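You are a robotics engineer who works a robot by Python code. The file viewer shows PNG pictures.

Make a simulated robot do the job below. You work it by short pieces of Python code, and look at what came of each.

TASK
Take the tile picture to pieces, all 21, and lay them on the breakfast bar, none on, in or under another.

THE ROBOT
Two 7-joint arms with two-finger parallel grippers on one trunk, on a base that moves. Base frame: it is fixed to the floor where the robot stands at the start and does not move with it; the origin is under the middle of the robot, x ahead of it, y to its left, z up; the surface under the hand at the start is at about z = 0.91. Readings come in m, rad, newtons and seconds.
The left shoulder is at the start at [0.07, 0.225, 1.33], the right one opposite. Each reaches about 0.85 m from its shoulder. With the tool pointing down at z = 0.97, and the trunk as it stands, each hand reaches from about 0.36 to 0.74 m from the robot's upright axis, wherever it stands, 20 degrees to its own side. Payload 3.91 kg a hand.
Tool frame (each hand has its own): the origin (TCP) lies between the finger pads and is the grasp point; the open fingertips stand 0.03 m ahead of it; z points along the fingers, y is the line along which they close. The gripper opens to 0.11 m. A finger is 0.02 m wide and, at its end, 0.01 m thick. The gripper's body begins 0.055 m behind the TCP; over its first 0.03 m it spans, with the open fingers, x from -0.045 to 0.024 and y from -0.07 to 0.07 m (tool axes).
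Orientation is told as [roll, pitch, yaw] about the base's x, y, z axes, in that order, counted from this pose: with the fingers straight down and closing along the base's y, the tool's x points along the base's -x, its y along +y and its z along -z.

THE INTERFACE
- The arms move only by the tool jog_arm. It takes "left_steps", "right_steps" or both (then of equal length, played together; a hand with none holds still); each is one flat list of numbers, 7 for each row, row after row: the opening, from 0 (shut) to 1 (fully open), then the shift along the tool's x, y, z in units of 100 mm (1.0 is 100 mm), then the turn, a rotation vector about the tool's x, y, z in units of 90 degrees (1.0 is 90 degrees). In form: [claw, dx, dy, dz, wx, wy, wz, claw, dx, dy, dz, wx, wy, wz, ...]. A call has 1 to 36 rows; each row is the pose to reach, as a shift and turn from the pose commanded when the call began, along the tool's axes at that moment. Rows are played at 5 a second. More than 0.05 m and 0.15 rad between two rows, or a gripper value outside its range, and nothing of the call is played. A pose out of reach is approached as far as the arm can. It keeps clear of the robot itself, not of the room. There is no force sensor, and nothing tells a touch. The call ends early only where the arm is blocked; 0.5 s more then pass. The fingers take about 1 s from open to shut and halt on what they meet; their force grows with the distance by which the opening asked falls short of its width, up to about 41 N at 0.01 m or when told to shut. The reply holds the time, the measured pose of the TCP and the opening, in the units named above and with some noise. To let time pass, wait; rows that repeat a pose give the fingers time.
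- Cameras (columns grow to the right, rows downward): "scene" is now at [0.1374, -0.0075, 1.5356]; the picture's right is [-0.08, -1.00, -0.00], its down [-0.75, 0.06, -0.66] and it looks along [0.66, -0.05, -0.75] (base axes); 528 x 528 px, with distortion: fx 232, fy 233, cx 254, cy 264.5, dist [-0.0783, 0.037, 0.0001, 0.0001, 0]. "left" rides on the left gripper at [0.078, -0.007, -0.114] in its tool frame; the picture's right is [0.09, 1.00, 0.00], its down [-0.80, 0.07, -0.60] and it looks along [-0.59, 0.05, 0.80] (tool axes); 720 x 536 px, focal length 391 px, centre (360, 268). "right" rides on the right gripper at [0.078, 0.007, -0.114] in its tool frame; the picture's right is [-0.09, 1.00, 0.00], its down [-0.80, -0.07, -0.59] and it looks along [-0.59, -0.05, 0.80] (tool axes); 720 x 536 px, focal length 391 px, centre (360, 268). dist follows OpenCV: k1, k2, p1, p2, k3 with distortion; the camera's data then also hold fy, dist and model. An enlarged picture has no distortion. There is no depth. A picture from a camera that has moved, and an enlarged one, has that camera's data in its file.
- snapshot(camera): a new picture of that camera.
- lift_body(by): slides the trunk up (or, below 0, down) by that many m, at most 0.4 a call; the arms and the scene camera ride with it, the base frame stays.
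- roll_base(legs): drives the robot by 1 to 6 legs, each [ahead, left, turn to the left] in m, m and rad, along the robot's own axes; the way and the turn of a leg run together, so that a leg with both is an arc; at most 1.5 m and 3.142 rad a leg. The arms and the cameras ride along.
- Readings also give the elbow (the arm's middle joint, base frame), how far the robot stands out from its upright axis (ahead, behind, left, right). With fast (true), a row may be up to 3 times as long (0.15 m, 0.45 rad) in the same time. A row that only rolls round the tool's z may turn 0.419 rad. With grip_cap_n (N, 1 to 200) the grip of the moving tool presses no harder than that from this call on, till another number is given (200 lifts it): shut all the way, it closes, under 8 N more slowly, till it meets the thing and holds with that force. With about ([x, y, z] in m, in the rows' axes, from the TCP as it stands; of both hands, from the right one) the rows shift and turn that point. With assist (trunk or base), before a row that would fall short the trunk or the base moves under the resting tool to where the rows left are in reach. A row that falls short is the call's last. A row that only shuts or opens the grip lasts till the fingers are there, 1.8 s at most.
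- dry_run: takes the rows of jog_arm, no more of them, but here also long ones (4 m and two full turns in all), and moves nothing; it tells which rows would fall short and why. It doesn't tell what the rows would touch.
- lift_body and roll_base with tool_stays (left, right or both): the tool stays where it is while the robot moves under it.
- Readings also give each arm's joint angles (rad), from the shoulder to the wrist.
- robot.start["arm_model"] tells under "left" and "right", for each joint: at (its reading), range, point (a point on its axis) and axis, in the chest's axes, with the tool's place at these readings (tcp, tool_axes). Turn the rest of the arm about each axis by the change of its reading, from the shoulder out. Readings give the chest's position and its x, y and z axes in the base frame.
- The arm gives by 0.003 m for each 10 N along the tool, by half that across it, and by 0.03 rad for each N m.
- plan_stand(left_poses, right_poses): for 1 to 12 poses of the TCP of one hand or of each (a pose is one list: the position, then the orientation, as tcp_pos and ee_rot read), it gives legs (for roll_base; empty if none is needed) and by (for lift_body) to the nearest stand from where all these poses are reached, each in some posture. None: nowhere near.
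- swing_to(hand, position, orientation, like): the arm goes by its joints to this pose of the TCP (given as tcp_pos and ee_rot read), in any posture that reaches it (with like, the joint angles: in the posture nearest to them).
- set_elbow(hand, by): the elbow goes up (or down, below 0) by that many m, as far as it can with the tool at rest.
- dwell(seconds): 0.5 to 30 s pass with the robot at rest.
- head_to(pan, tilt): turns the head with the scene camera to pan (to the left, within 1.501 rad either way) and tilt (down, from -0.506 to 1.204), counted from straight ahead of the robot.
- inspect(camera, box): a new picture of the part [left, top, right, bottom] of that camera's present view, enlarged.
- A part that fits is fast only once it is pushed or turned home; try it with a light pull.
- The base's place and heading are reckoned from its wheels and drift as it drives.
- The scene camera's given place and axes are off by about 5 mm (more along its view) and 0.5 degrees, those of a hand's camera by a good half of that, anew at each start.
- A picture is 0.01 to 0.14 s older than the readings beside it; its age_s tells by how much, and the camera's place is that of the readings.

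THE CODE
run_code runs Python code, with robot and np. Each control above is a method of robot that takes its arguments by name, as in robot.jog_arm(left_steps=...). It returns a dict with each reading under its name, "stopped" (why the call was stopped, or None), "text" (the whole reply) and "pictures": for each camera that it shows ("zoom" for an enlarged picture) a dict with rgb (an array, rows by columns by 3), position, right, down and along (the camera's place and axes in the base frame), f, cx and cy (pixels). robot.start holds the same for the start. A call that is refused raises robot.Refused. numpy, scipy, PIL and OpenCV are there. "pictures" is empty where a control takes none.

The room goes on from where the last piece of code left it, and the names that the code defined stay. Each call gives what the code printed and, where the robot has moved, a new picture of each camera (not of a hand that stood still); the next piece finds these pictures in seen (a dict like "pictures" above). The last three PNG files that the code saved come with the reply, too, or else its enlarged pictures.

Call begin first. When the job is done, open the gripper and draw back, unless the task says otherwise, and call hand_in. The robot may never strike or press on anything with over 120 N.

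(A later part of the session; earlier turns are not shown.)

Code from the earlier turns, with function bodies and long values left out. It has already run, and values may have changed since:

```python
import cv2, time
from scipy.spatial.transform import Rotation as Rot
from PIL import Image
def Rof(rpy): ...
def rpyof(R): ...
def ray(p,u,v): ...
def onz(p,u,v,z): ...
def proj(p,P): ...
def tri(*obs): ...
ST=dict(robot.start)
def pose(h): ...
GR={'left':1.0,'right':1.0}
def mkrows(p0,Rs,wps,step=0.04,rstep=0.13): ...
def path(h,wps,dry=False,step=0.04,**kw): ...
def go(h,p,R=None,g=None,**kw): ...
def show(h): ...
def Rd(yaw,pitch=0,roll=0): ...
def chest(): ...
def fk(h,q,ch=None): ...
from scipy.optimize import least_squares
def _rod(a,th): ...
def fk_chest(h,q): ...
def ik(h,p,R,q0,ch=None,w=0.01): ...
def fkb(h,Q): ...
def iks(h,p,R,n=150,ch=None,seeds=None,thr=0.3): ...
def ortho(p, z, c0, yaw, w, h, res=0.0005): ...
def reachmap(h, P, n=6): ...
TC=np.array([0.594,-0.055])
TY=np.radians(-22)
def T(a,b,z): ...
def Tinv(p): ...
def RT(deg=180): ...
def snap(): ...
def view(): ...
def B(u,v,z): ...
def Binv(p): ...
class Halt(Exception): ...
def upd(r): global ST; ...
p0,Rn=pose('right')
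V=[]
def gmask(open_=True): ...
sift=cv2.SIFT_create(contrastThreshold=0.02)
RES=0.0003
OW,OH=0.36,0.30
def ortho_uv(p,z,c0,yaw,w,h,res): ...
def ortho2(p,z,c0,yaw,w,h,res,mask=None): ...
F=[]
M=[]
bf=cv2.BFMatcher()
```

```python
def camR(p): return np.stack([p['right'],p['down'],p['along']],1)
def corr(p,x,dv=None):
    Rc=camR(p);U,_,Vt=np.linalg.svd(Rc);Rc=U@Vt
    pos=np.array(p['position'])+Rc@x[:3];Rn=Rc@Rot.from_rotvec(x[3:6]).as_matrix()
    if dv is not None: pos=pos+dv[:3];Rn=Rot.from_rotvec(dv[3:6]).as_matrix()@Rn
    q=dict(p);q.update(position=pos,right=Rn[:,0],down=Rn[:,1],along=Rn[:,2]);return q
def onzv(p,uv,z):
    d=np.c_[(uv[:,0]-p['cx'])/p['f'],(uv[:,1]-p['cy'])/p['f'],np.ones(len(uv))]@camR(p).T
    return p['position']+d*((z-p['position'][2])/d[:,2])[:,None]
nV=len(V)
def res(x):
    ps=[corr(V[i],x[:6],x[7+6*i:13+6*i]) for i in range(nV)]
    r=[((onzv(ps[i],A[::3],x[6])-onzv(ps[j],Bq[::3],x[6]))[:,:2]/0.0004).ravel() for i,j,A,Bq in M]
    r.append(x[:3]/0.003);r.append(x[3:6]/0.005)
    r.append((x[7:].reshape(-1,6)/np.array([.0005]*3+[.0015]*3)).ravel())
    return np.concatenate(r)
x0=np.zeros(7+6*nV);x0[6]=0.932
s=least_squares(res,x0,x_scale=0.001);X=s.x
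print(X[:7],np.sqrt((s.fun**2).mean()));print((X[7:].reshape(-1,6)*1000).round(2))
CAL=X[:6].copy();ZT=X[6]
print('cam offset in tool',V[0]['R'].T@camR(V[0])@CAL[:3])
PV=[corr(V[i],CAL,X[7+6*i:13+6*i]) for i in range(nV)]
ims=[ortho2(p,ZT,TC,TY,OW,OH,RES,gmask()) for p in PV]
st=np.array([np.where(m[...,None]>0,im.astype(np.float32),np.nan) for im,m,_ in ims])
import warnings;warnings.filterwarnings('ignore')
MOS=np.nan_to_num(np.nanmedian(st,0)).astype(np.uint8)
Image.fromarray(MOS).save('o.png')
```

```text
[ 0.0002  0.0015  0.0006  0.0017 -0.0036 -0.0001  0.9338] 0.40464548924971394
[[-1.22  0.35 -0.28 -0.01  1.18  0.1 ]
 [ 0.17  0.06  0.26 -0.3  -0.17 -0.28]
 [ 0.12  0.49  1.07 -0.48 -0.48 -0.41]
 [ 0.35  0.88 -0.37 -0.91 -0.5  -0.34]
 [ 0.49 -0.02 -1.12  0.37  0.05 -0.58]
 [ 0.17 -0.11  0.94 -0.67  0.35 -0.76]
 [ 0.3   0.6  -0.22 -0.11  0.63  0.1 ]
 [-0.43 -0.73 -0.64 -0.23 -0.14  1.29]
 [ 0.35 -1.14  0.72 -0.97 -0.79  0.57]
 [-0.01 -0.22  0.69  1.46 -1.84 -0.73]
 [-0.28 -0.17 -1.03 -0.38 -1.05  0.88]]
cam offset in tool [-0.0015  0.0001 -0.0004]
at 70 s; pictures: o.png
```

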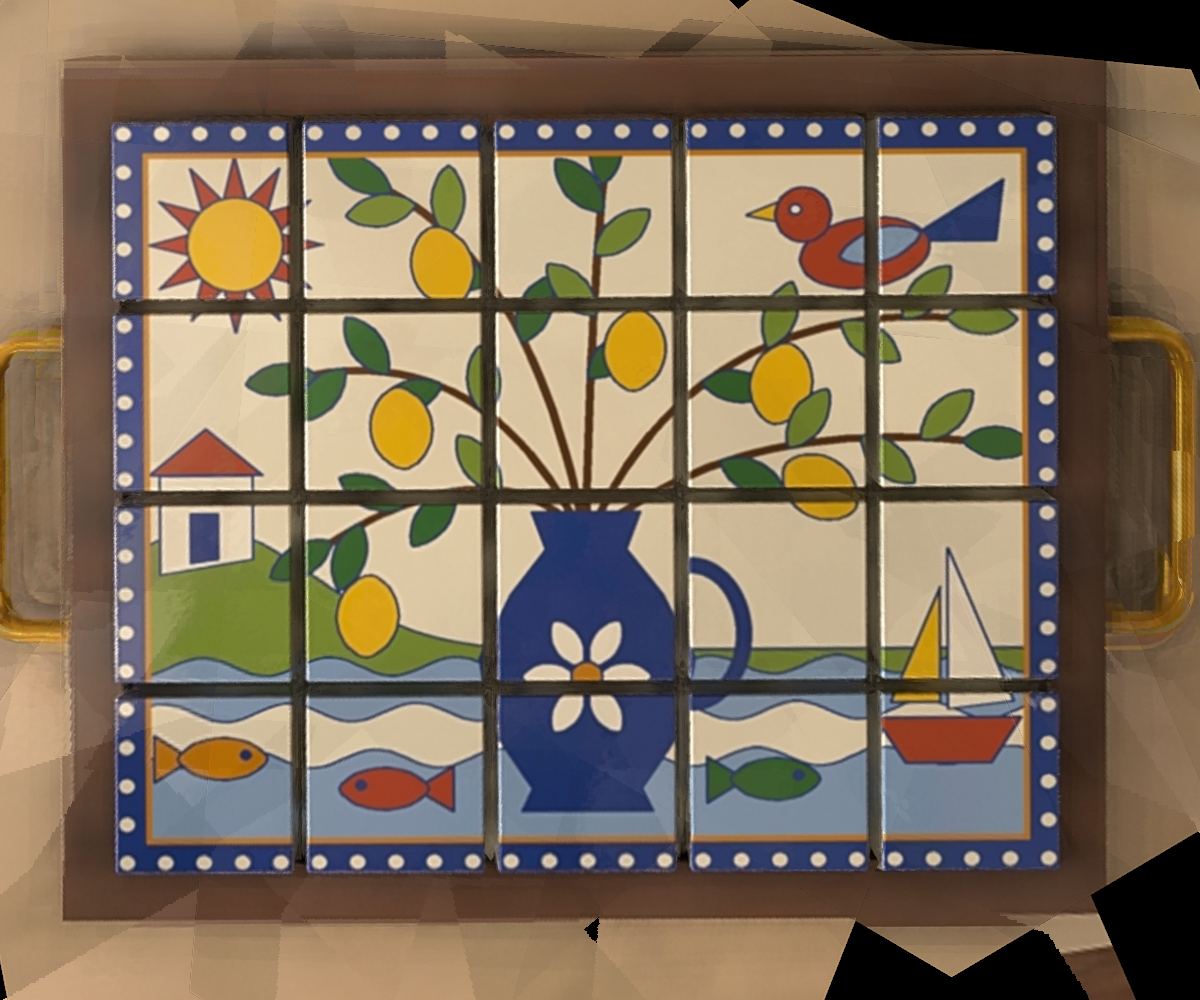

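```python
TC=T(0.0015,0.0044,0)[:2];TY=TY+np.radians(0.36);PIT=0.0574;TS=0.0537
ims=[ortho2(p,ZT,TC,TY,OW,OH,RES,gmask()) for p in PV]
st=np.array([np.where(m[...,None]>0,im.astype(np.float32),np.nan) for im,m,_ in ims])
MOS=np.nan_to_num(np.nanmedian(st,0)).astype(np.uint8)
def home(i,j): return np.array([(1.5-i)*PIT,(2-j)*PIT])
TPL={}
for i in range(4):
    for j in range(5):
        a,b=home(i,j);TPL[i,j]=cv2.getRectSubPix(MOS,(181,181),(600-b/RES,500-a/RES))
POS={k:np.r_[T(*home(*k),ZT),TY] for k in TPL}   # x,y,ztop,yaw
CMD=list(pose('right'))
def mv(wps,free=True,step=0.04,cap=None,dry=False):
    rows=mkrows(CMD[0],CMD[1],wps,step);assert len(rows)<=36,len(rows)
    a=dict(right_steps=[float(x) for r in rows for x in r])
    if dry: return robot.dry_run(**a)['text']
    if cap: a['grip_cap_n']=cap
    r=robot.jog_arm(**a);GR['right']=wps[-1][2]
    try: upd(r)
    except Halt:
        CMD[0],CMD[1]=pose('right');raise
    CMD[0]=np.array(wps[-1][0],float);CMD[1]=wps[-1][1]
    p,R=pose('right');e=p-CMD[0]
    if free:
        CMD[0]=CMD[0]+0.25*e
        CMD[1]=Rot.from_rotvec(0.25*Rot.from_matrix(R@CMD[1].T).as_rotvec()).as_matrix()@CMD[1]
    return e
CT_R=V[0]['R'].T@camR(corr(V[0],CAL));CT_p=np.mean([v['R'].T@(corr(v,CAL)['position']-v['tcp']) for v in V],0)
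CT_R=Rot.from_matrix([v['R'].T@camR(corr(v,CAL)) for v in V]).mean().as_matrix()
CAMT=dict(position=CT_p,right=CT_R[:,0],down=CT_R[:,1],along=CT_R[:,2],f=390.9,cx=360.,cy=268.)
print(CT_p)
def fmask(gap,pad=3):
    m=np.full((536,720),255,np.uint8)
    cv2.fillPoly(m,[np.array([[0,400],[60,315],[640,286],[690,300],[720,380],[720,536],[0,536]])],0)
    for s_ in(1,-1):
        pts=[[x,s_*(gap/2+y),z] for (z,hx,th) in((0.03,0.0105,0.011),(0.005,0.0125,0.018),(-0.055,0.016,0.03)) for x in(-hx,hx) for y in(-0.0005,th)]
        cv2.fillConvexPoly(m,cv2.convexHull(proj(CAMT,pts).round().astype(np.int32)),0)
    return cv2.erode(m,np.ones((2*pad+1,2*pad+1),np.uint8))
def shot():
    p=corr(robot.snapshot(camera='right')['pictures']['right'],CAL)
    p['R']=camR(p)@CT_R.T;p['tcp']=p['position']-p['R']@CT_p;p['gap']=ST['right_finger_gap'];return p
def feat(im):
    g=im.astype(np.float32);g=np.log(g+25);return cv2.GaussianBlur(g,(0,0),1.5)
def find(p,k,guess=None,rad=0.012,ang=6):
    g=np.array(POS[k] if guess is None else guess,float);best=None
    W=181+2*int(rad/RES)
    tp=feat(TPL[k])[5:-5,5:-5];n=tp.shape[0]
    def sc(yaw,c,W):
        im,m,_=ortho2(p,g[2],c,yaw,W*RES,W*RES,RES,fmask(p['gap']))
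        I=feat(im);m=(cv2.erode(m,np.ones((5,5),np.uint8))>0).astype(np.float32)
        cc=lambda a,b:cv2.matchTemplate(np.ascontiguousarray(a),np.ascontiguousarray(b),cv2.TM_CCORR)
        one=np.ones((n,n),np.float32);N=cc(m,one)+1e-3;num=0;va=0;vb=0
        for ch in range(3):
            Ii=(I[...,ch]-4.7)*m;t=tp[...,ch]-4.7
            sI=cc(Ii,one);sT=cc(m,t)
            num=num+cc(Ii,t)-sI*sT/N;va=va+cc(Ii*Ii,one)-sI*sI/N;vb=vb+cc(m,t*t)-sT*sT/N
        s_=num/np.sqrt(np.maximum(va*vb,1e-3));s_[N<0.3*n*n]=-1
        iy,ix=np.unravel_index(s_.argmax(),s_.shape)
        da=(W/2-(iy+(n-1)/2))*RES;db=(W/2-(ix+(n-1)/2))*RES
        return s_.max(),c[0]+da*np.cos(yaw)-db*np.sin(yaw),c[1]+da*np.sin(yaw)+db*np.cos(yaw),yaw,N[iy,ix]/n/n
    best=max(sc(g[3]+np.radians(d),g[:2],W) for d in np.arange(-ang,ang+.1,3))
    best=max(sc(best[3]+np.radians(d),best[1:3],195) for d in np.arange(-1.5,1.6,0.5))
    return np.array([best[1],best[2],g[2],best[3]]),best[0],best[4]
def tab(g): return (Tinv(g[:2])*1000).round(1),round(float(np.degrees(g[3]-TY)),1)
def sq(g,s=TS,z=None):
    c,s_=np.cos(g[3]),np.sin(g[3]);return np.array([[g[0]+(x*c-y*s_)*s/2,g[1]+(x*s_+y*c)*s/2,g[2] if z is None else z] for x,y in((1,1),(1,-1),(-1,-1),(-1,1))])
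def overlay(p,gs,name='o.png',tips=True,S=2,crop=(100,0,620,340)):
    im=cv2.resize(np.ascontiguousarray(p['rgb']),None,fx=S,fy=S,interpolation=cv2.INTER_CUBIC)
    pl=lambda uv,c:cv2.polylines(im,[((uv+0.5)*S*16-8).round().astype(np.int32)],True,c,1,cv2.LINE_AA,4)
    for g in gs: pl(proj(p,sq(g)),(255,0,255))
    if tips:
        for s_ in(1,-1): pl(proj(CAMT,[[x,s_*(p['gap']/2+y),0.03] for x,y in((.01,0),(.01,.01),(-.01,.01),(-.01,0))]),(0,255,0))
    im=im[crop[1]*S:crop[3]*S,crop[0]*S:crop[2]*S]
    if name: Image.fromarray(im).save(name)
    return im
e=mv([(T(*home(0,0),1.0),RT(),0.62),(T(*home(0,0),1.0),RT(),0.62),(T(*home(0,0),1.0),RT(),0.62)]);show('right');print(e,ST['right_joint angles'])
p=shot();gs=[]
for k in((0,0),(0,1),(1,0)):
    g,s_,vis=find(p,k);print(k,tab(g),home(*k)*1000,s_,vis);gs.append(g)
overlay(p,gs)
Image.fromarray(np.where(fmask(p['gap'])[...,None]>0,p['rgb'],p['rgb']//2+100)).save('m.png')
```

```text
[ 0.0762  0.0068 -0.1137]
right [0.7233 0.025  0.9973] [ 0.002 -0.002  2.763] gap 0.0683 t 70.9
[ 0.0039  0.0015 -0.0027] [-0.82, 1.876, 0.012, 1.827, -0.719, 0.014, -0.49]
(0, 0) (array([ 86.1, 114.5]), 0.0) [ 86.1 114.8] 0.9525248 1.0000001
(0, 1) (array([86.4, 57.4]), 0.0) [86.1 57.4] 0.98681456 0.6889984
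(1, 0) (array([ 29. , 114.5]), 0.0) [ 28.7 114.8] 0.97734344 0.83075136
at 71 s; pictures: scene, right, o.png, m.png
```

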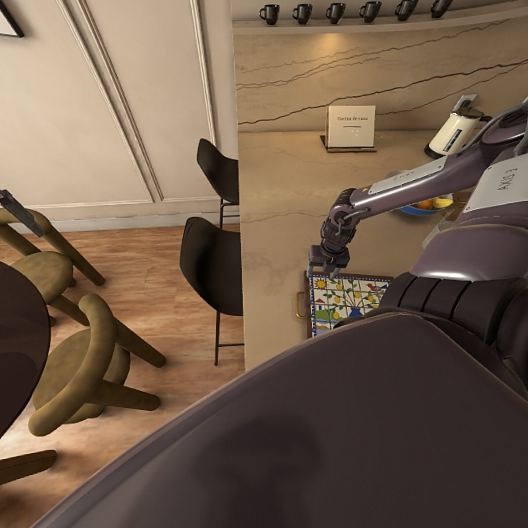

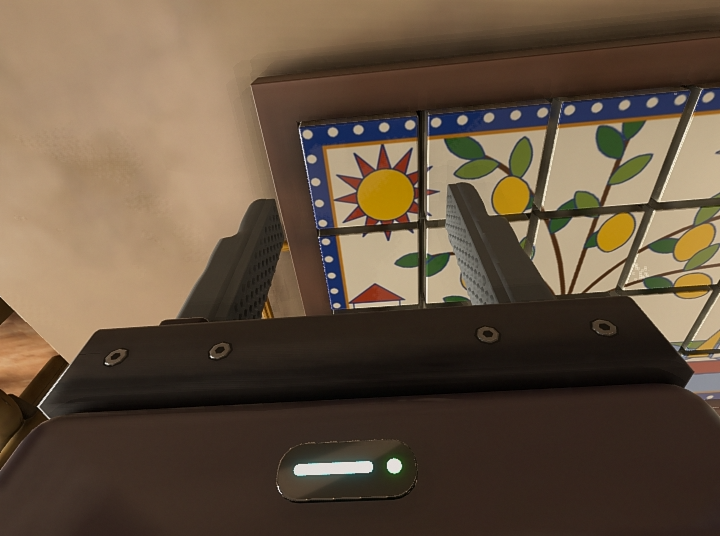

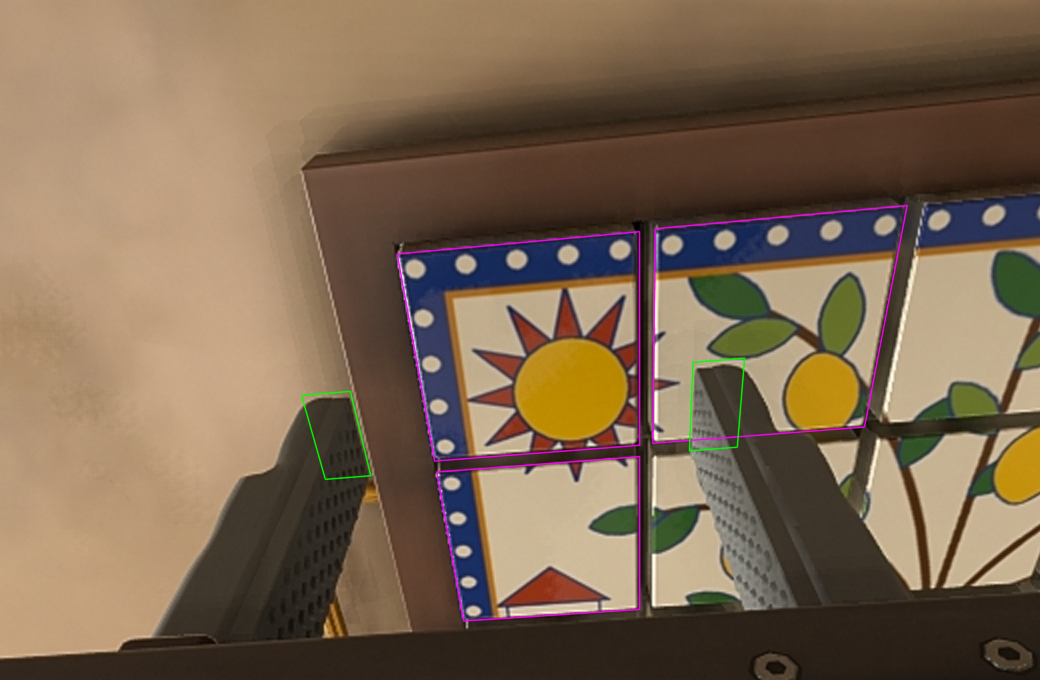

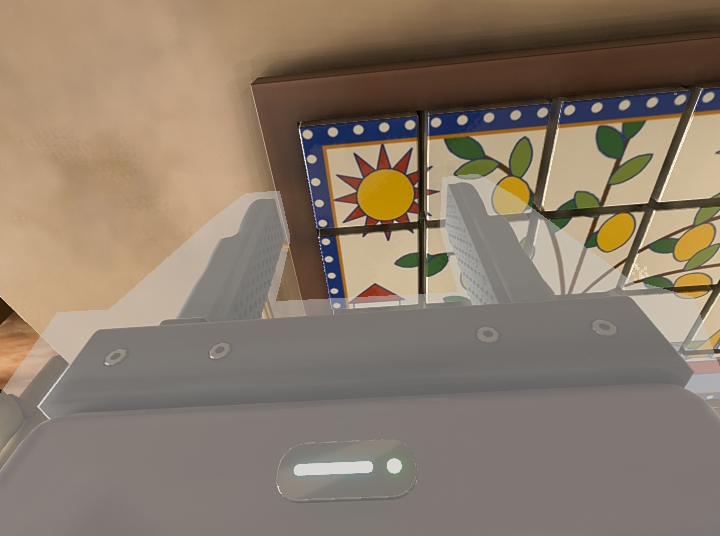

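```python
print(ST['right_elbow'],ST['chest position'])
r=upd(robot.set_elbow(hand='right',by=-0.18));print(r['text'])
L=[]
for i in range(8):
    upd(robot.dwell(seconds=0.5));L.append(np.r_[ST['right_tcp_pos'],ST['right_ee_rot']])
L=np.array(L);print(L.mean(0),L.std(0),CMD[0],rpyof(CMD[1]))
L=np.array([shot()['tcp'] for i in range(6)]);print(L.mean(0),L.std(0))
```

```text
[0.5583, -0.076, 1.4789] [0.2688, 0.3646, 1.4307]
STOPPED: None ['right hand out of reach, approached as far as the arm can: row 1']
Traceback (most recent call last):
  File "code27", line 3, in <module>
    r=upd(robot.set_elbow(hand='right',by=-0.18));print(r['text'])
  File "code21", line 9, in upd
    print('STOPPED:',r.get('stopped'),bad); raise Halt()
                                            ^^^^^^^^^^^^
Halt
at 72 s; pictures: scene
```

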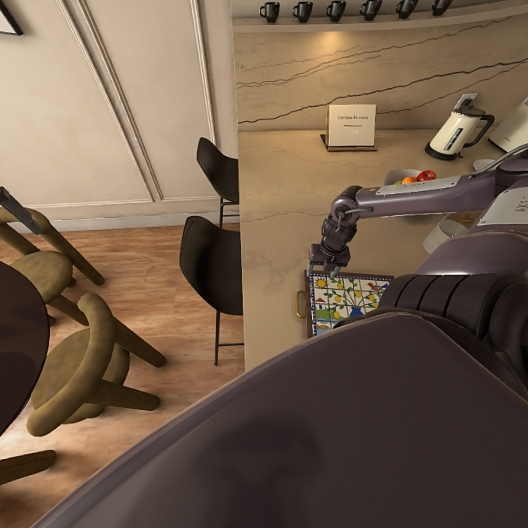

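```python
show('right');print(ST['right_joint angles'],ST['right_elbow'])
L=[]
for i in range(8):
    upd(robot.dwell(seconds=0.5));L.append(np.r_[ST['right_tcp_pos'],ST['right_ee_rot']])
L=np.array(L);print(L.mean(0),L.std(0),CMD[0],rpyof(CMD[1]))
L=np.array([shot()['tcp'] for i in range(6)]);print(L.mean(0),L.std(0))
for o in iks('right',B(0.66,0.33,1.08),RT(),thr=0.4)[:8]: print(o[0].round(2),round(o[1],2),o[2].round(2))
CMD=list(pose('right'))
print(mv([(B(0.66,0.33,1.02),RT(),0.62)],dry=True))
print(mv([(B(0.66,0.40,1.0),RT(90),0.62)],dry=True))
print(mv([(B(0.85,0.40,1.0),RT(180),0.62)],dry=True))
```

```text
right [0.7221 0.0263 0.9982] [ 0.    -0.002  2.763] gap 0.0683 t 72.0
[-0.915, 1.669, 0.291, 1.813, -0.946, -0.084, -0.614] [0.5244, -0.1019, 1.4299]
[ 0.722   0.0261  0.9981  0.     -0.002   2.763 ] [0. 0. 0. 0. 0. 0.] [0.7204 0.0239 0.9993] [ 0.0005 -0.0005  2.7637]
[0.7216 0.0262 0.9969] [0. 0. 0.]
[-0.79  2.21  0.24  2.09 -0.8   0.09  0.01] 0.35 [ 0.61 -0.01  1.54]
[ 1.78  1.28 -2.11  2.04 -1.25 -0.1  -0.16] 0.22 [ 0.58 -0.07  1.44]
[ 1.42  1.31 -1.69  2.03 -1.35 -0.15 -0.19] 0.12 [ 0.57 -0.07  1.41]
[ 2.09 -0.33  2.48  2.1   0.72  0.11  0.67] 0.08 [0.62 0.33 1.55]
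[ 0.98  1.3  -1.19  2.01 -1.46 -0.22 -0.22] 0.0 [ 0.56 -0.08  1.38]
every row is in reach
every row is in reach
right hand would fall short: row 5, 6, 7 (row 5: joint 1, 2 at its end (1 is at the shoulder); short by 0.027 m and 0.0 rad; another posture of the arm reaches the last pose; with assist the robot looks for a place from which the rows are in reach)
at 76 s; pictures: scene
```

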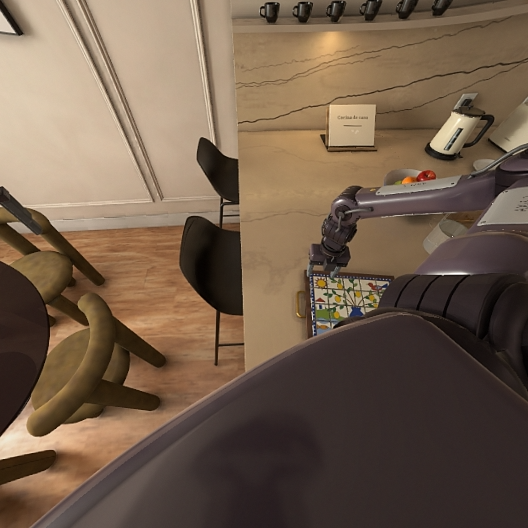

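```python
mv([(B(0.68,0.28,1.07),RT(),0.62)]);print(ST['right_joint angles'])
o=iks('right',B(0.68,0.33,1.07),RT(),seeds=[[1.78,1.28,-2.11,2.04,-1.25,-0.1,-0.16]]);print(o)
r=upd(robot.swing_to(hand='right',position=[float(v) for v in B(0.68,0.33,1.07)],orientation=[float(v) for v in rpyof(RT())],like=[float(v) for v in o[0][0]]));show('right');print(ST['right_joint angles'],ST['right_elbow'])
CMD=[B(0.68,0.33,1.07),RT()]
```

```text
[-0.817, 1.822, 0.382, 2.014, -1.091, -0.033, -0.305]
[(array([ 1.6789,  1.2592, -2.0254,  1.9457, -1.2312, -0.0957, -0.2258]), np.float64(0.23491154503097467), array([ 0.584 , -0.0636,  1.4311]))]
right [0.7394 0.1552 1.0692] [-0.004 -0.003  2.768] gap 0.0683 t 82.4
[1.557, 1.292, -1.885, 1.963, -1.264, -0.127, -0.237] [0.5779, -0.0662, 1.425]
at 82 s; pictures: scene, right
```

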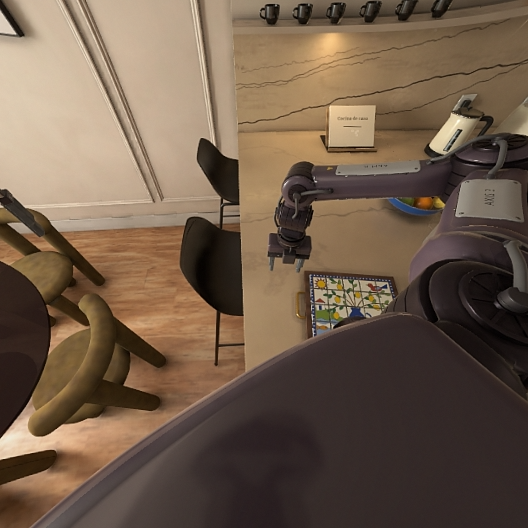

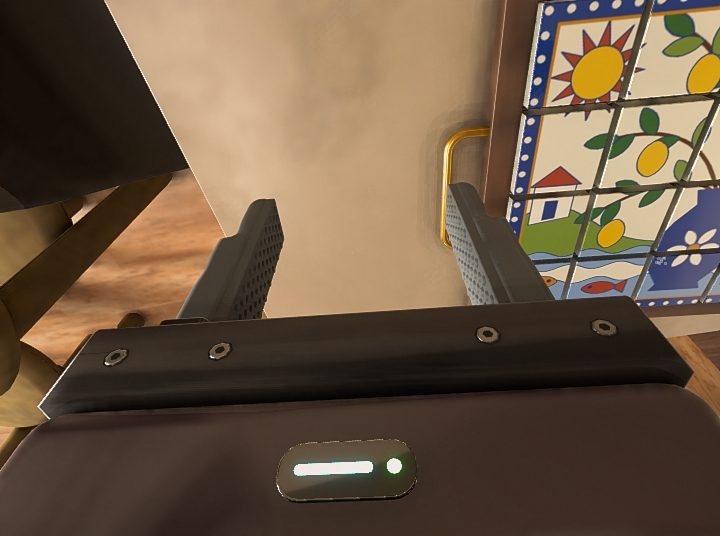

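```python
kM,dM=sift.detectAndCompute(cv2.cvtColor(MOS,cv2.COLOR_RGB2GRAY),None)
xyM=np.array([q.pt for q in kM]);abM=np.c_[(500-xyM[:,1])*RES,(600-xyM[:,0])*RES]
inM=(np.abs(abM[:,0])<0.112)&(np.abs(abM[:,1])<0.141);dM=dM[inM];abM=abM[inM];xyM=xyM[inM]
def vis_tcp(p):
    im,m,uv=ortho2(p,ZT,TC,TY,OW,OH,RES,fmask(p['gap']))
    k,d=sift.detectAndCompute(cv2.cvtColor(im,cv2.COLOR_RGB2GRAY),cv2.erode(m,np.ones((11,11),np.uint8)))
    xy=np.array([q.pt for q in k],np.float32);px=cv2.remap(uv,xy[:,0][None],xy[:,1][None],cv2.INTER_LINEAR)[0]
    mm=[a for a,b in bf.knnMatch(d,dM,k=2) if a.distance<0.75*b.distance and np.linalg.norm(xy[a.queryIdx]-xyM[a.trainIdx])<10]
    P=np.array([T(*abM[a.trainIdx],ZT) for a in mm]);U=np.array([px[a.queryIdx] for a in mm])
    def f(x): return np.r_[(proj(corr(p,np.zeros(6),x),P)-U).ravel()/0.5,x[3:]/0.001]
    s=least_squares(f,np.zeros(6),x_scale=0.001,loss='soft_l1')
    return p['tcp']+s.x[:3],len(mm)
a,b=home(0,1)
mv([(T(a,b+0.03,1.0),RT(),0.0),(T(a,b,0.985),RT(),0.0),(T(a,b,0.985),RT(),0.0),(T(a,b,0.985),RT(),0.0)]);print(ST['right_joint angles'])
for dz in (0.012,0.008,0.005,0.004,0.003,0.002,0.001,0,-0.001,-0.002):
    e=mv([(T(a,b,ZT+0.03+dz),RT(),0.0)],free=dz>0.004)
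    p=shot();v,n=vis_tcp(p)
    print('%5.1f'%(dz*1000),'read %.1f'%((ST['right_tcp_pos'][2]-ZT-0.03)*1000),'cam %.1f'%((p['tcp'][2]-ZT-0.03)*1000),'vis %.1f'%((v[2]-ZT-0.03)*1000),((Tinv(v)-[a,b])*1000).round(1),n,ST['chest position'][2])
    if (v[2]-ZT-0.03)-dz>0.0025: break
```

```text
[1.337, 1.639, -1.986, 1.749, -0.923, -0.089, -0.815]
 12.0 read 11.3 cam 11.1 vis 11.7 [-1.7 -0.1] 185 1.4304
  8.0 read 7.1 cam 7.3 vis 8.0 [-0.5  0.3] 172 1.4304
  5.0 read 5.5 cam 5.7 vis 6.4 [-0.9  0.2] 166 1.4304
  4.0 read 4.7 cam 5.3 vis 5.3 [-1.3 -1. ] 158 1.4304
  3.0 read 4.0 cam 3.4 vis 4.2 [-1.7 -1.4] 151 1.4304
  2.0 read 3.9 cam 3.3 vis 4.1 [-2.1 -1.5] 146 1.4304
  1.0 read 2.8 cam 2.0 vis 3.0 [-1.8 -1.6] 145 1.4304
  0.0 read 0.4 cam 0.8 vis 1.8 [-2.3 -2. ] 136 1.4304
 -1.0 read 0.4 cam 0.5 vis 0.8 [-1.7 -2.3] 134 1.4304
 -2.0 read 0.3 cam 0.1 vis 0.6 [-2.3 -2.6] 131 1.4304
at 90 s; pictures: scene, right
```

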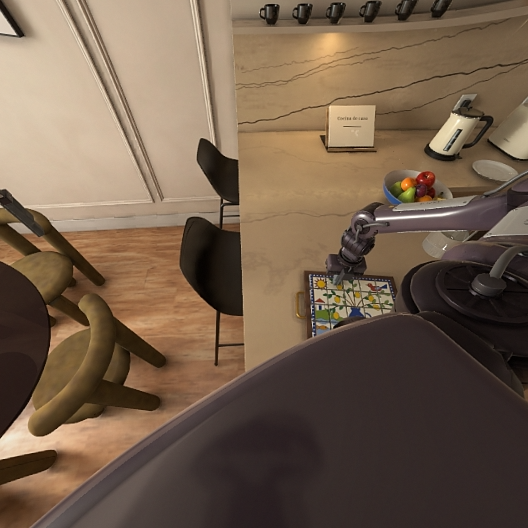

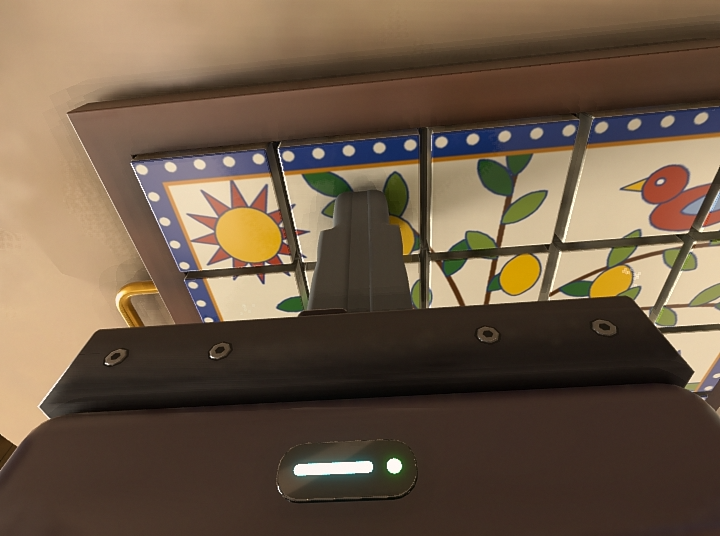

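```python
def rep(tag=''):
    p=shot();v,n=vis_tcp(p)
    print(tag,'cmd z %.1f'%((CMD[0][2]-ZT-0.03)*1000),'cam %.1f'%((p['tcp'][2]-ZT-0.03)*1000),'vis %.1f'%((v[2]-ZT-0.03)*1000),(Tinv(v)*1000).round(1),'cmd',(Tinv(CMD[0])*1000).round(1),n,'gap',ST['right_finger_gap']);return p
mv([(T(a,b,ZT+0.03-0.003),RT(),0.0)],free=False);rep()
mv([(T(a,b-0.013,ZT+0.03-0.003),RT(),0.0,0.003)],free=False);p=rep()
for k in((0,0),(0,1),(0,2),(0,3)):
    g,s_,vis=find(p,k,rad=0.018);print(k,tab(g),home(*k)*1000,s_,vis)
```

```text
cmd z -3.0 cam -1.9 vis -0.1 [84.2 54.7] cmd [86.1 57.4] 131 gap 0.0
 cmd z -3.0 cam -1.5 vis -0.1 [84.8 43.8] cmd [86.1 44.4] 152 gap 0.0
(0, 0) (array([ 88.2, 113.9]), 0.0) [ 86.1 114.8] 0.9267057 0.9991451
(0, 1) (array([87.9, 56.5]), 0.0) [86.1 57.4] 0.9541341 0.40292743
(0, 2) (array([87.9,  0.3]), 0.0) [86.1  0. ] 0.95446974 0.868233
(0, 3) (array([ 87.9, -56.8]), 0.5) [ 86.1 -57.4] 0.9765165 1.0000001
at 92 s; pictures: scene, right
```

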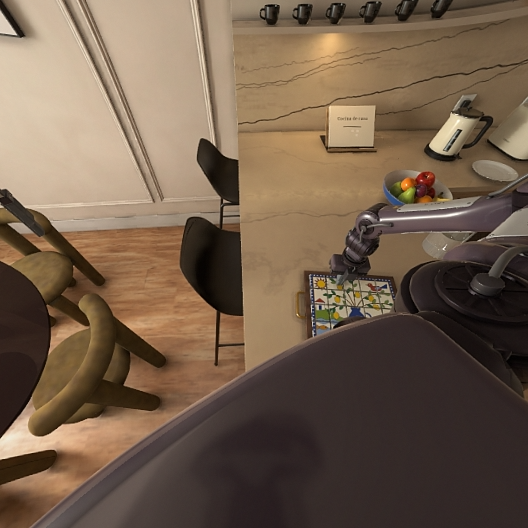

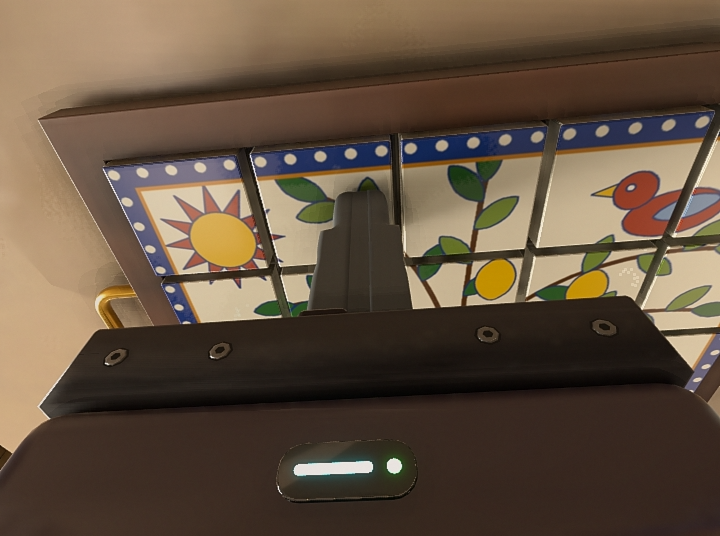

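```python
mv([(T(a,b+0.005,ZT+0.03-0.002),RT(),0.0,0.005)],free=False);rep()
for dz in (-0.003,-0.004,-0.005,-0.006):
    mv([(T(a,b+0.005,ZT+0.03+dz),RT(),0.0)],free=False);p=rep()
z=robot.inspect(camera='right',box=[280,140,440,260])
```

```text
cmd z -2.0 cam -1.3 vis -0.1 [84.6 56.1] cmd [86.1 62.4] 132 gap 0.0
 cmd z -3.0 cam -1.4 vis -0.2 [84.5 56.2] cmd [86.1 62.4] 144 gap 0.0
 cmd z -4.0 cam -1.3 vis -0.1 [84.5 56.2] cmd [86.1 62.4] 138 gap 0.0
 cmd z -5.0 cam -1.4 vis -0.2 [84.5 56. ] cmd [86.1 62.4] 143 gap 0.0
 cmd z -6.0 cam -2.0 vis -0.2 [84.5 56. ] cmd [86.1 62.4] 126 gap 0.0
at 94 s; pictures: scene, right, 145_zoom.png
```

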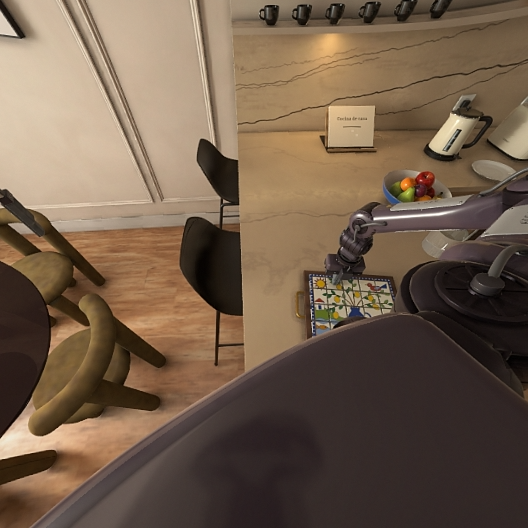

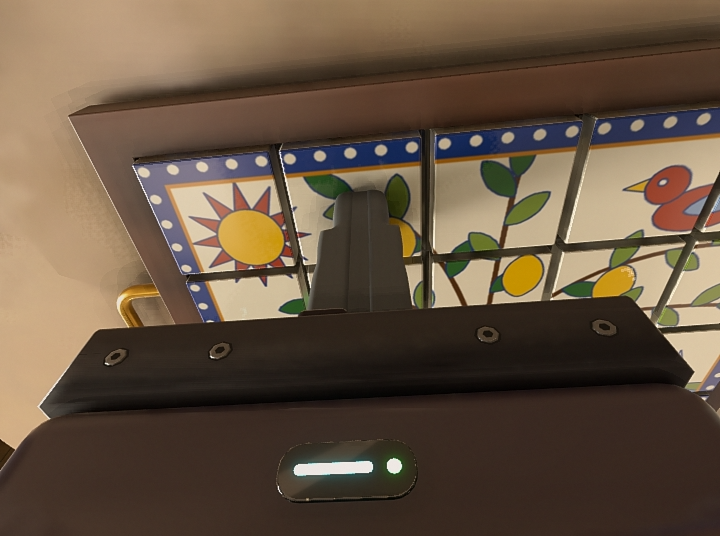

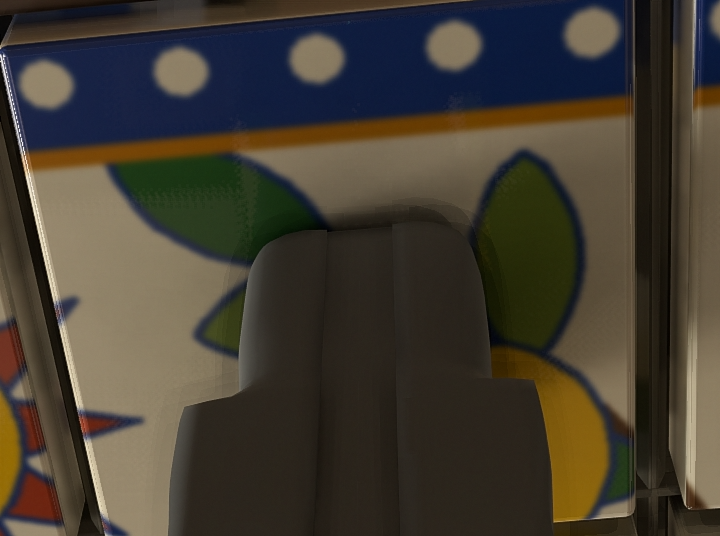

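```python
p=shot()
for k in((0,0),(0,1),(0,2),(0,3)):
    g,s_,vis=find(p,k,rad=0.018);print(k,tab(g),home(*k)*1000,s_,vis)
for bb in (0.055,0.050,0.045):
    mv([(T(a,bb,ZT+0.03-0.006),RT(),0.0,0.003)],free=False);p=rep()
    for k in((0,0),(0,1),(0,2)):
        g,s_,vis=find(p,k,rad=0.018);print('   ',k,tab(g),s_,vis)
z=robot.inspect(camera='right',box=[220,110,520,330])
```

```text
(0, 0) (array([ 87.9, 114.2]), 0.0) [ 86.1 114.8] 0.9130814 0.95516574
(0, 1) (array([87.6, 58. ]), 0.0) [86.1 57.4] 0.9601549 0.35005644
(0, 2) (array([87.6,  0.9]), 0.0) [86.1  0. ] 0.95844495 0.9784892
(0, 3) (array([ 87.9, -55.9]), 0.5) [ 86.1 -57.4] 0.95441127 0.9509252
 cmd z -6.0 cam -0.4 vis -0.3 [84.5 55.9] cmd [86.1 55. ] 129 gap 0.0
    (0, 0) (array([ 86.4, 114.5]), 0.0) 0.9246379 0.95824367
    (0, 1) (array([86.1, 57.7]), 0.0) 0.9635199 0.34581584
    (0, 2) (array([86.4, -0.3]), 0.0) 0.9632336 0.98242193
 cmd z -6.0 cam -0.4 vis -0.1 [84.4 54.9] cmd [86.1 50. ] 127 gap 0.0
    (0, 0) (array([ 87.6, 115.7]), 0.0) 0.9270703 0.96621186
    (0, 1) (array([87.6, 57.7]), 0.0) 0.9644329 0.34831235
    (0, 2) (array([87.6,  0.9]), 0.0) 0.9616246 0.9740775
 cmd z -6.0 cam -0.8 vis 0.0 [84.4 52.3] cmd [86.1 45. ] 143 gap 0.0
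    (0, 0) (array([ 87. , 115.1]), 0.0) 0.92929256 0.9771896
    (0, 1) (array([87. , 57.1]), 0.0) 0.9629244 0.3518006
    (0, 2) (array([87. ,  0.6]), 0.0) 0.95725715 0.95838046
at 96 s; pictures: scene, right, left, 154_zoom.png
```

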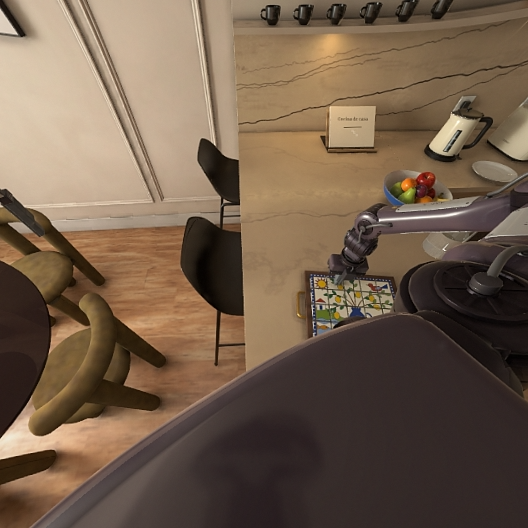

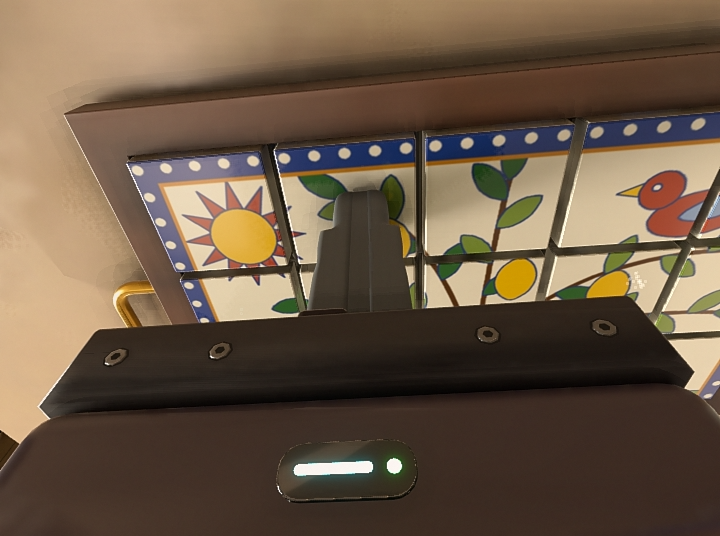

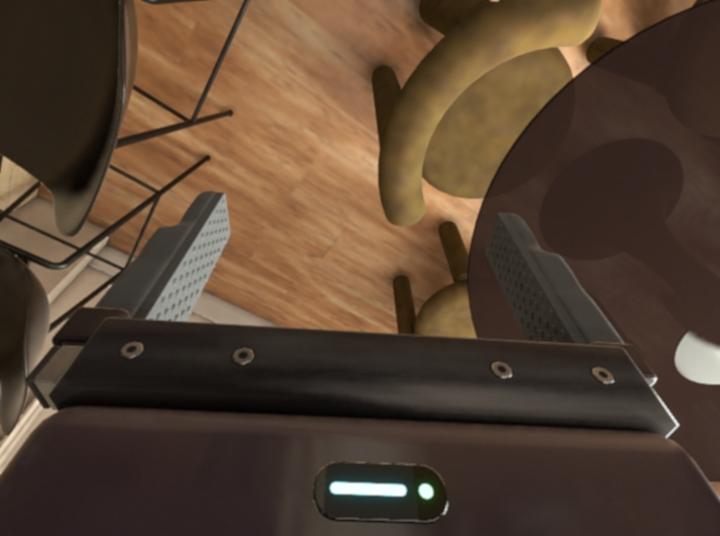

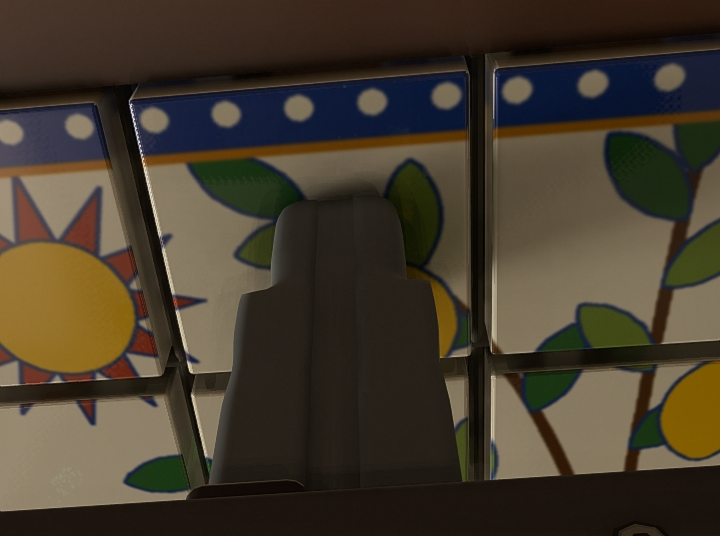

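```python
mv([(T(a,0.052,ZT+0.03-0.004),RT(),0.0),(T(a,0.052,ZT+0.04),RT(),0.0)])
mv([(T(-0.02,0.03,ZT+0.04),RT(),1.0)]+[(T(-0.02,0.03,ZT+0.04),RT(),1.0)]*3);p=rep()
print(Tinv(p['position']))
uv=proj(p,T(0.0,0.0287,ZT))[0];print(uv)
z=robot.inspect(camera='right',box=[int(uv[0]-60),int(uv[1]-45),int(uv[0]+60),int(uv[1]+45)])['pictures']['zoom']
Image.fromarray((255*(z['rgb']/255.)**0.5).astype(np.uint8)).save('a.png')
z=robot.inspect(camera='right',box=[int(uv[0]-70),0,int(uv[0]+50),90])['pictures']['zoom']
Image.fromarray((255*(z['rgb']/255.)**0.5).astype(np.uint8)).save('b.png')
```

```text
cmd z 10.1 cam 11.3 vis 11.2 [-19.7  24.7] cmd [-20.2  28.9] 233 gap 0.1094
[0.0557 0.0188]
[347.4865 153.9532]
at 100 s; pictures: scene, right, left, a.png, b.png
```

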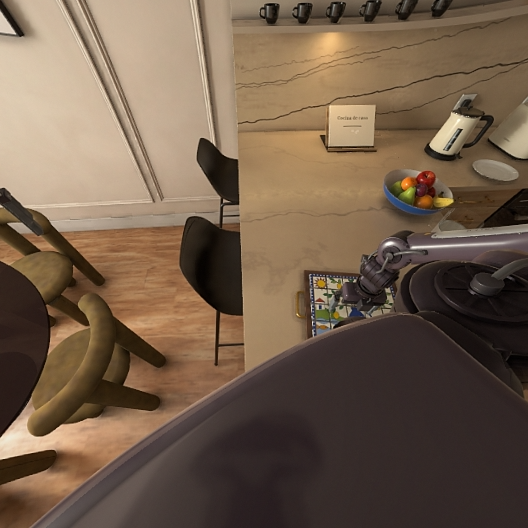

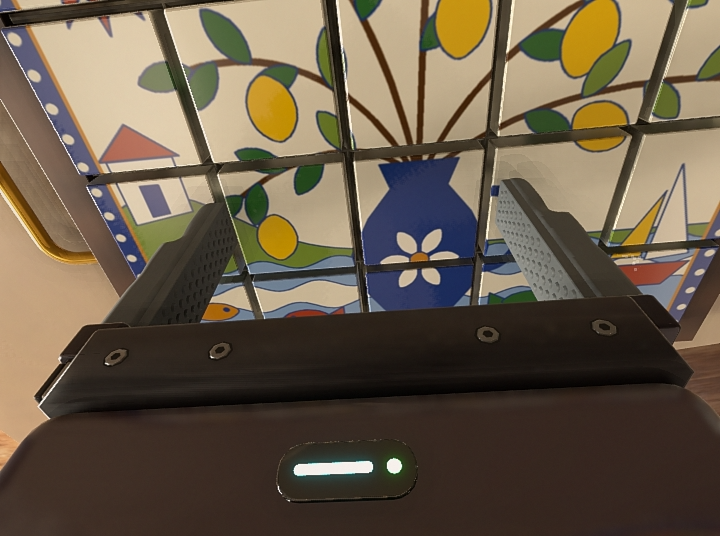

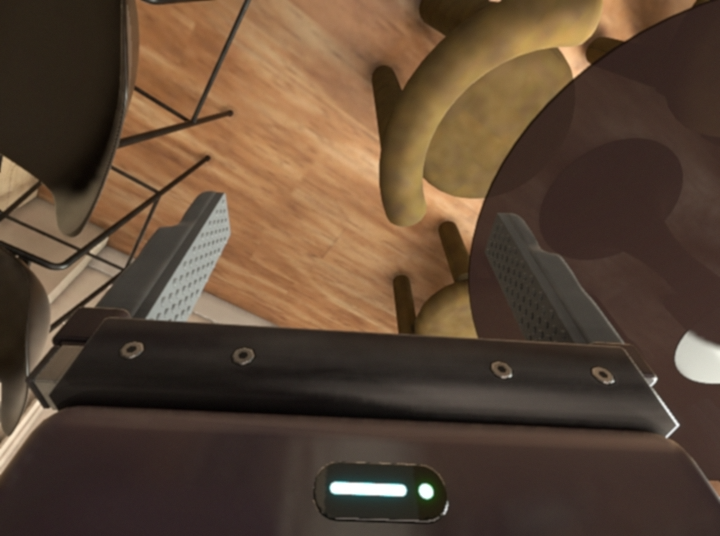

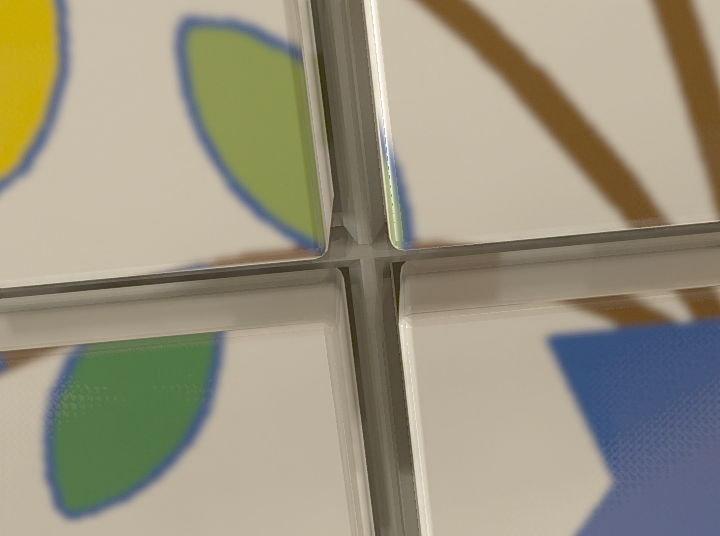

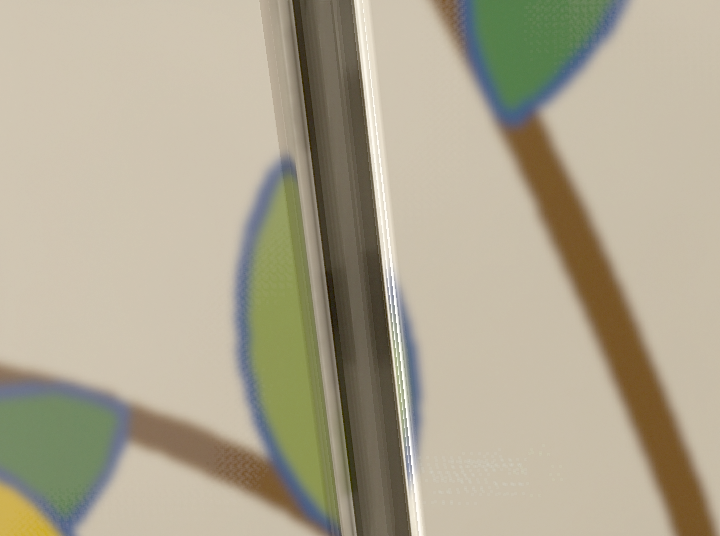

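```python
mv([(B(0.62,0.36,1.0),RT(),1.0,0.03)])
ims=[]
for box in ([160,180,280,270],[470,160,590,250]):
    z=robot.inspect(camera='right',box=box)['pictures']['zoom'];ims.append((255*(z['rgb']/255.)**0.6).astype(np.uint8))
Image.fromarray(np.hstack(ims)).save('a.png')
show('right');show('left')
```

```text
right [0.6889 0.1996 1.0003] [-0.002 -0.002  2.76 ] gap 0.1094 t 101.7
left [0.7575 0.709  1.3492] [ 0.002 -0.001  0.305] gap 0.1099 t 101.7
at 102 s; pictures: scene, right, a.png
```

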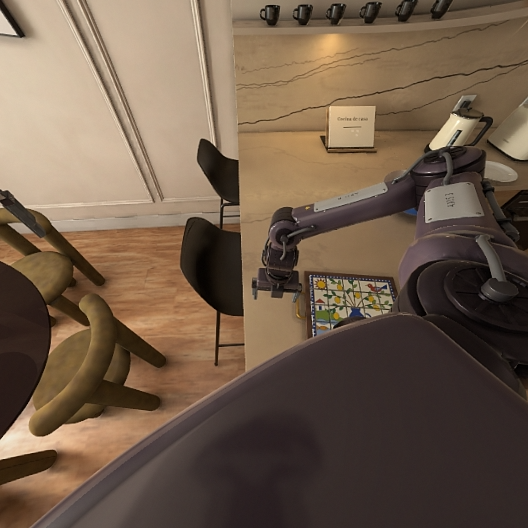

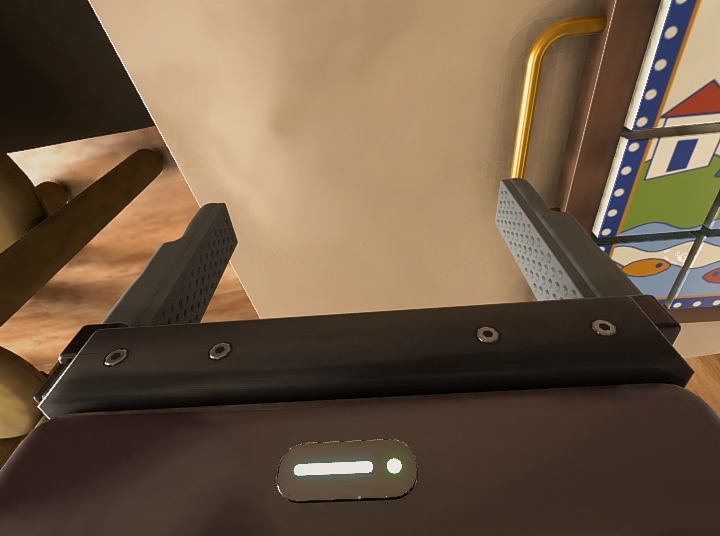

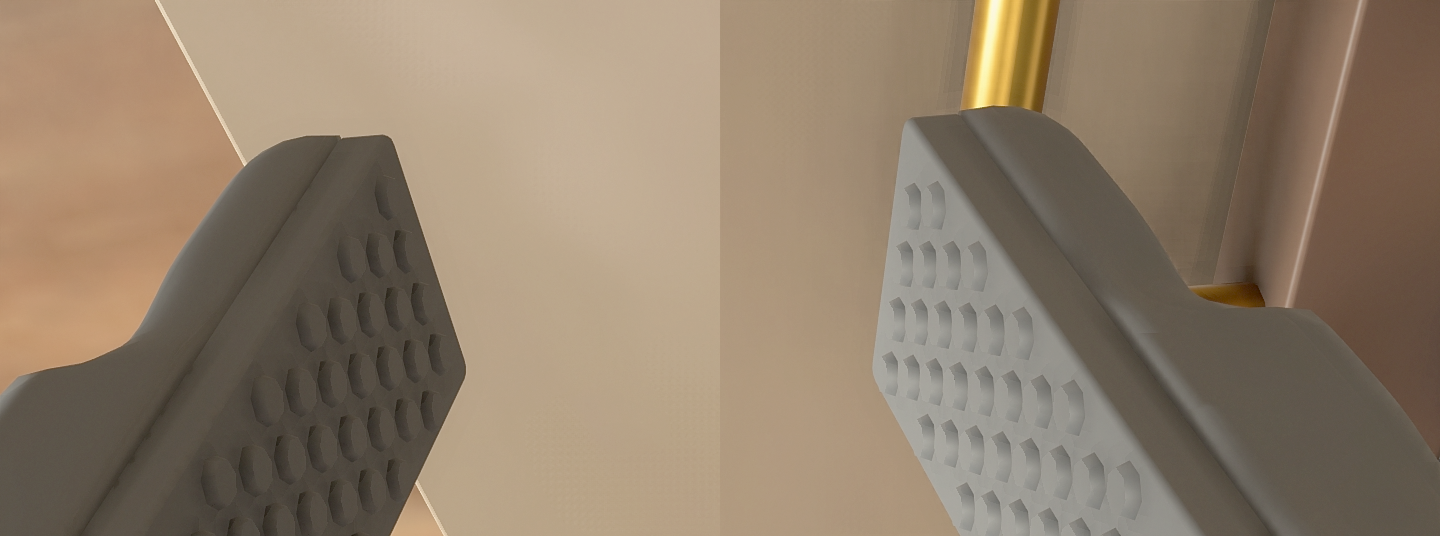

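```python
for n,(u,v) in dict(Lfar=(237.6,241.8),Lnear=(224.4,202.6),Rfar=(495.3,222.2),Rnear=(500.8,179.6)).items():
    o,d=ray(CAMT,u,v);print(n,(o+d*(0.0299-o[2])/d[2])*1000)
GX,GY=np.meshgrid(np.arange(8,173,2.),np.arange(8,173,2.));GX=GX.ravel();GY=GY.ravel()
def samp(I,u,v): return cv2.remap(I,u.astype(np.float32)[None],v.astype(np.float32)[None],cv2.INTER_CUBIC)[0]
from scipy.ndimage import map_coordinates
def fit(p,k,g,tilt=False):
    I=cv2.GaussianBlur(np.log(p['rgb'].astype(np.float32)+25),(0,0),1.2)
    Tm=cv2.GaussianBlur(np.log(TPL[k].astype(np.float32)+25),(0,0),1.4)[GY.astype(int),GX.astype(int)]
    la=(90-GY)*RES;lb=(90-GX)*RES
    def uvs(x):
        Rr=Rot.from_euler('xyz',[x[4] if tilt else 0,x[5] if tilt else 0,x[3]]).as_matrix()
        return proj(p,np.c_[la,lb,0*la]@Rr.T+x[:3])
    x0=np.r_[g[:4],0,0] if tilt else np.array(g[:4],float)
    uv=uvs(x0);m=fmask(p['gap'],5);ok=(uv[:,0]>5)&(uv[:,0]<714)&(uv[:,1]>5)&(uv[:,1]<530)
    ok[ok]=m[uv[ok,1].astype(int),uv[ok,0].astype(int)]>0
    la,lb,Tm=la[ok],lb[ok],Tm[ok]
    Qs=[np.linalg.qr(np.c_[Tm[:,c],np.ones(len(la)),la*40,lb*40,la*lb*1600,la*la*1600,lb*lb*1600])[0] for c in range(3)]
    def f(x):
        uv=uvs(x);r=[]
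        for c in range(3):
            s=map_coordinates(I[...,c],[uv[:,1],uv[:,0]],order=1);r.append(s-Qs[c]@(Qs[c].T@s))
        return np.concatenate(r)
    sc=np.array([1e-3]*3+[0.02]*3)[:len(x0)]
    s=least_squares(lambda y:f(x0+(y-10)*sc),np.full(len(x0),10.),diff_step=0.005,loss='soft_l1',f_scale=0.04,max_nfev=25)
    return x0+(s.x-10)*sc,float(np.sqrt((s.fun**2).mean())),ok.mean()
def loc(p,k,rad=0.008,guess=None,ang=3):
    g,s_,vis=find(p,k,guess=guess,rad=rad,ang=ang)
    g2,rms,vis=fit(p,k,g)
    return g2,s_,rms,vis
PHI=np.radians(32)
def ccpose(g,delta,ztip,phi=PHI,back=0.0):
    # g: tile pose; returns TCP, R, grip width. ztip: fingertip height over the tile's top
    A=np.array([np.cos(g[3]),np.sin(g[3]),0]);Bv=np.array([-np.sin(g[3]),np.cos(g[3]),0]);h=TS/2
    K=g[:3]+h*A-h*Bv;gv=-np.sin(phi)*A+np.cos(phi)*Bv;d=-np.cos(phi)*A-np.sin(phi)*Bv
    s=(TS+delta*np.sin(phi))/np.cos(phi)
    return K+(delta-0.01-back)*d+s/2*gv+[0,0,0.03+ztip],Rd(g[3]+np.pi+phi),s
P_,R_,s_=ccpose(POS[0,0],0.002,0.015);print(s_)
G=(s_+0.008)/0.11
mv([(P_+[0,0,0.01],R_,G),(P_,R_,G),(P_,R_,G)]);print(ST['right_joint angles'])
p=shot();gs=[]
for k in((0,0),(0,1),(1,0),(1,1)):
    t=time.time();g,s1,rms,vis=loc(p,k);print(k,tab(g),'z %.1f'%((g[2]-ZT)*1000),round(s1,3),round(rms,3),round(vis,2),round(time.time()-t,2));gs.append(g)
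v,n=vis_tcp(p);print((v-p['tcp'])*1000)
overlay(p,gs);
```

```text
Lfar [-10.3137 -55.1107  29.9   ]
Lnear [  8.6542 -55.2326  29.9   ]
Rfar [-10.5404  55.4348  29.9   ]
Rnear [ 8.5802 55.4329 29.9   ]
0.06457161896436323
[1.365, 1.452, -2.004, 1.686, -0.935, -0.098, -1.239]
(0, 0) (array([ 86.5, 115.7]), -0.0) z 0.1 0.973 0.095 1.0 2.03
(0, 1) (array([86.3, 57.6]), -0.1) z -0.1 0.991 0.031 0.38 1.85
(1, 0) (array([ 28.7, 115.6]), 0.2) z -0.1 0.632 0.023 0.29 2.01
(1, 1) (array([49.4, 75.7]), -7.0) z 7.8 -1.0 0.247 0.09 1.75
[-0.8593 -0.75   -0.3676]
at 103 s; pictures: scene, right, o.png
```

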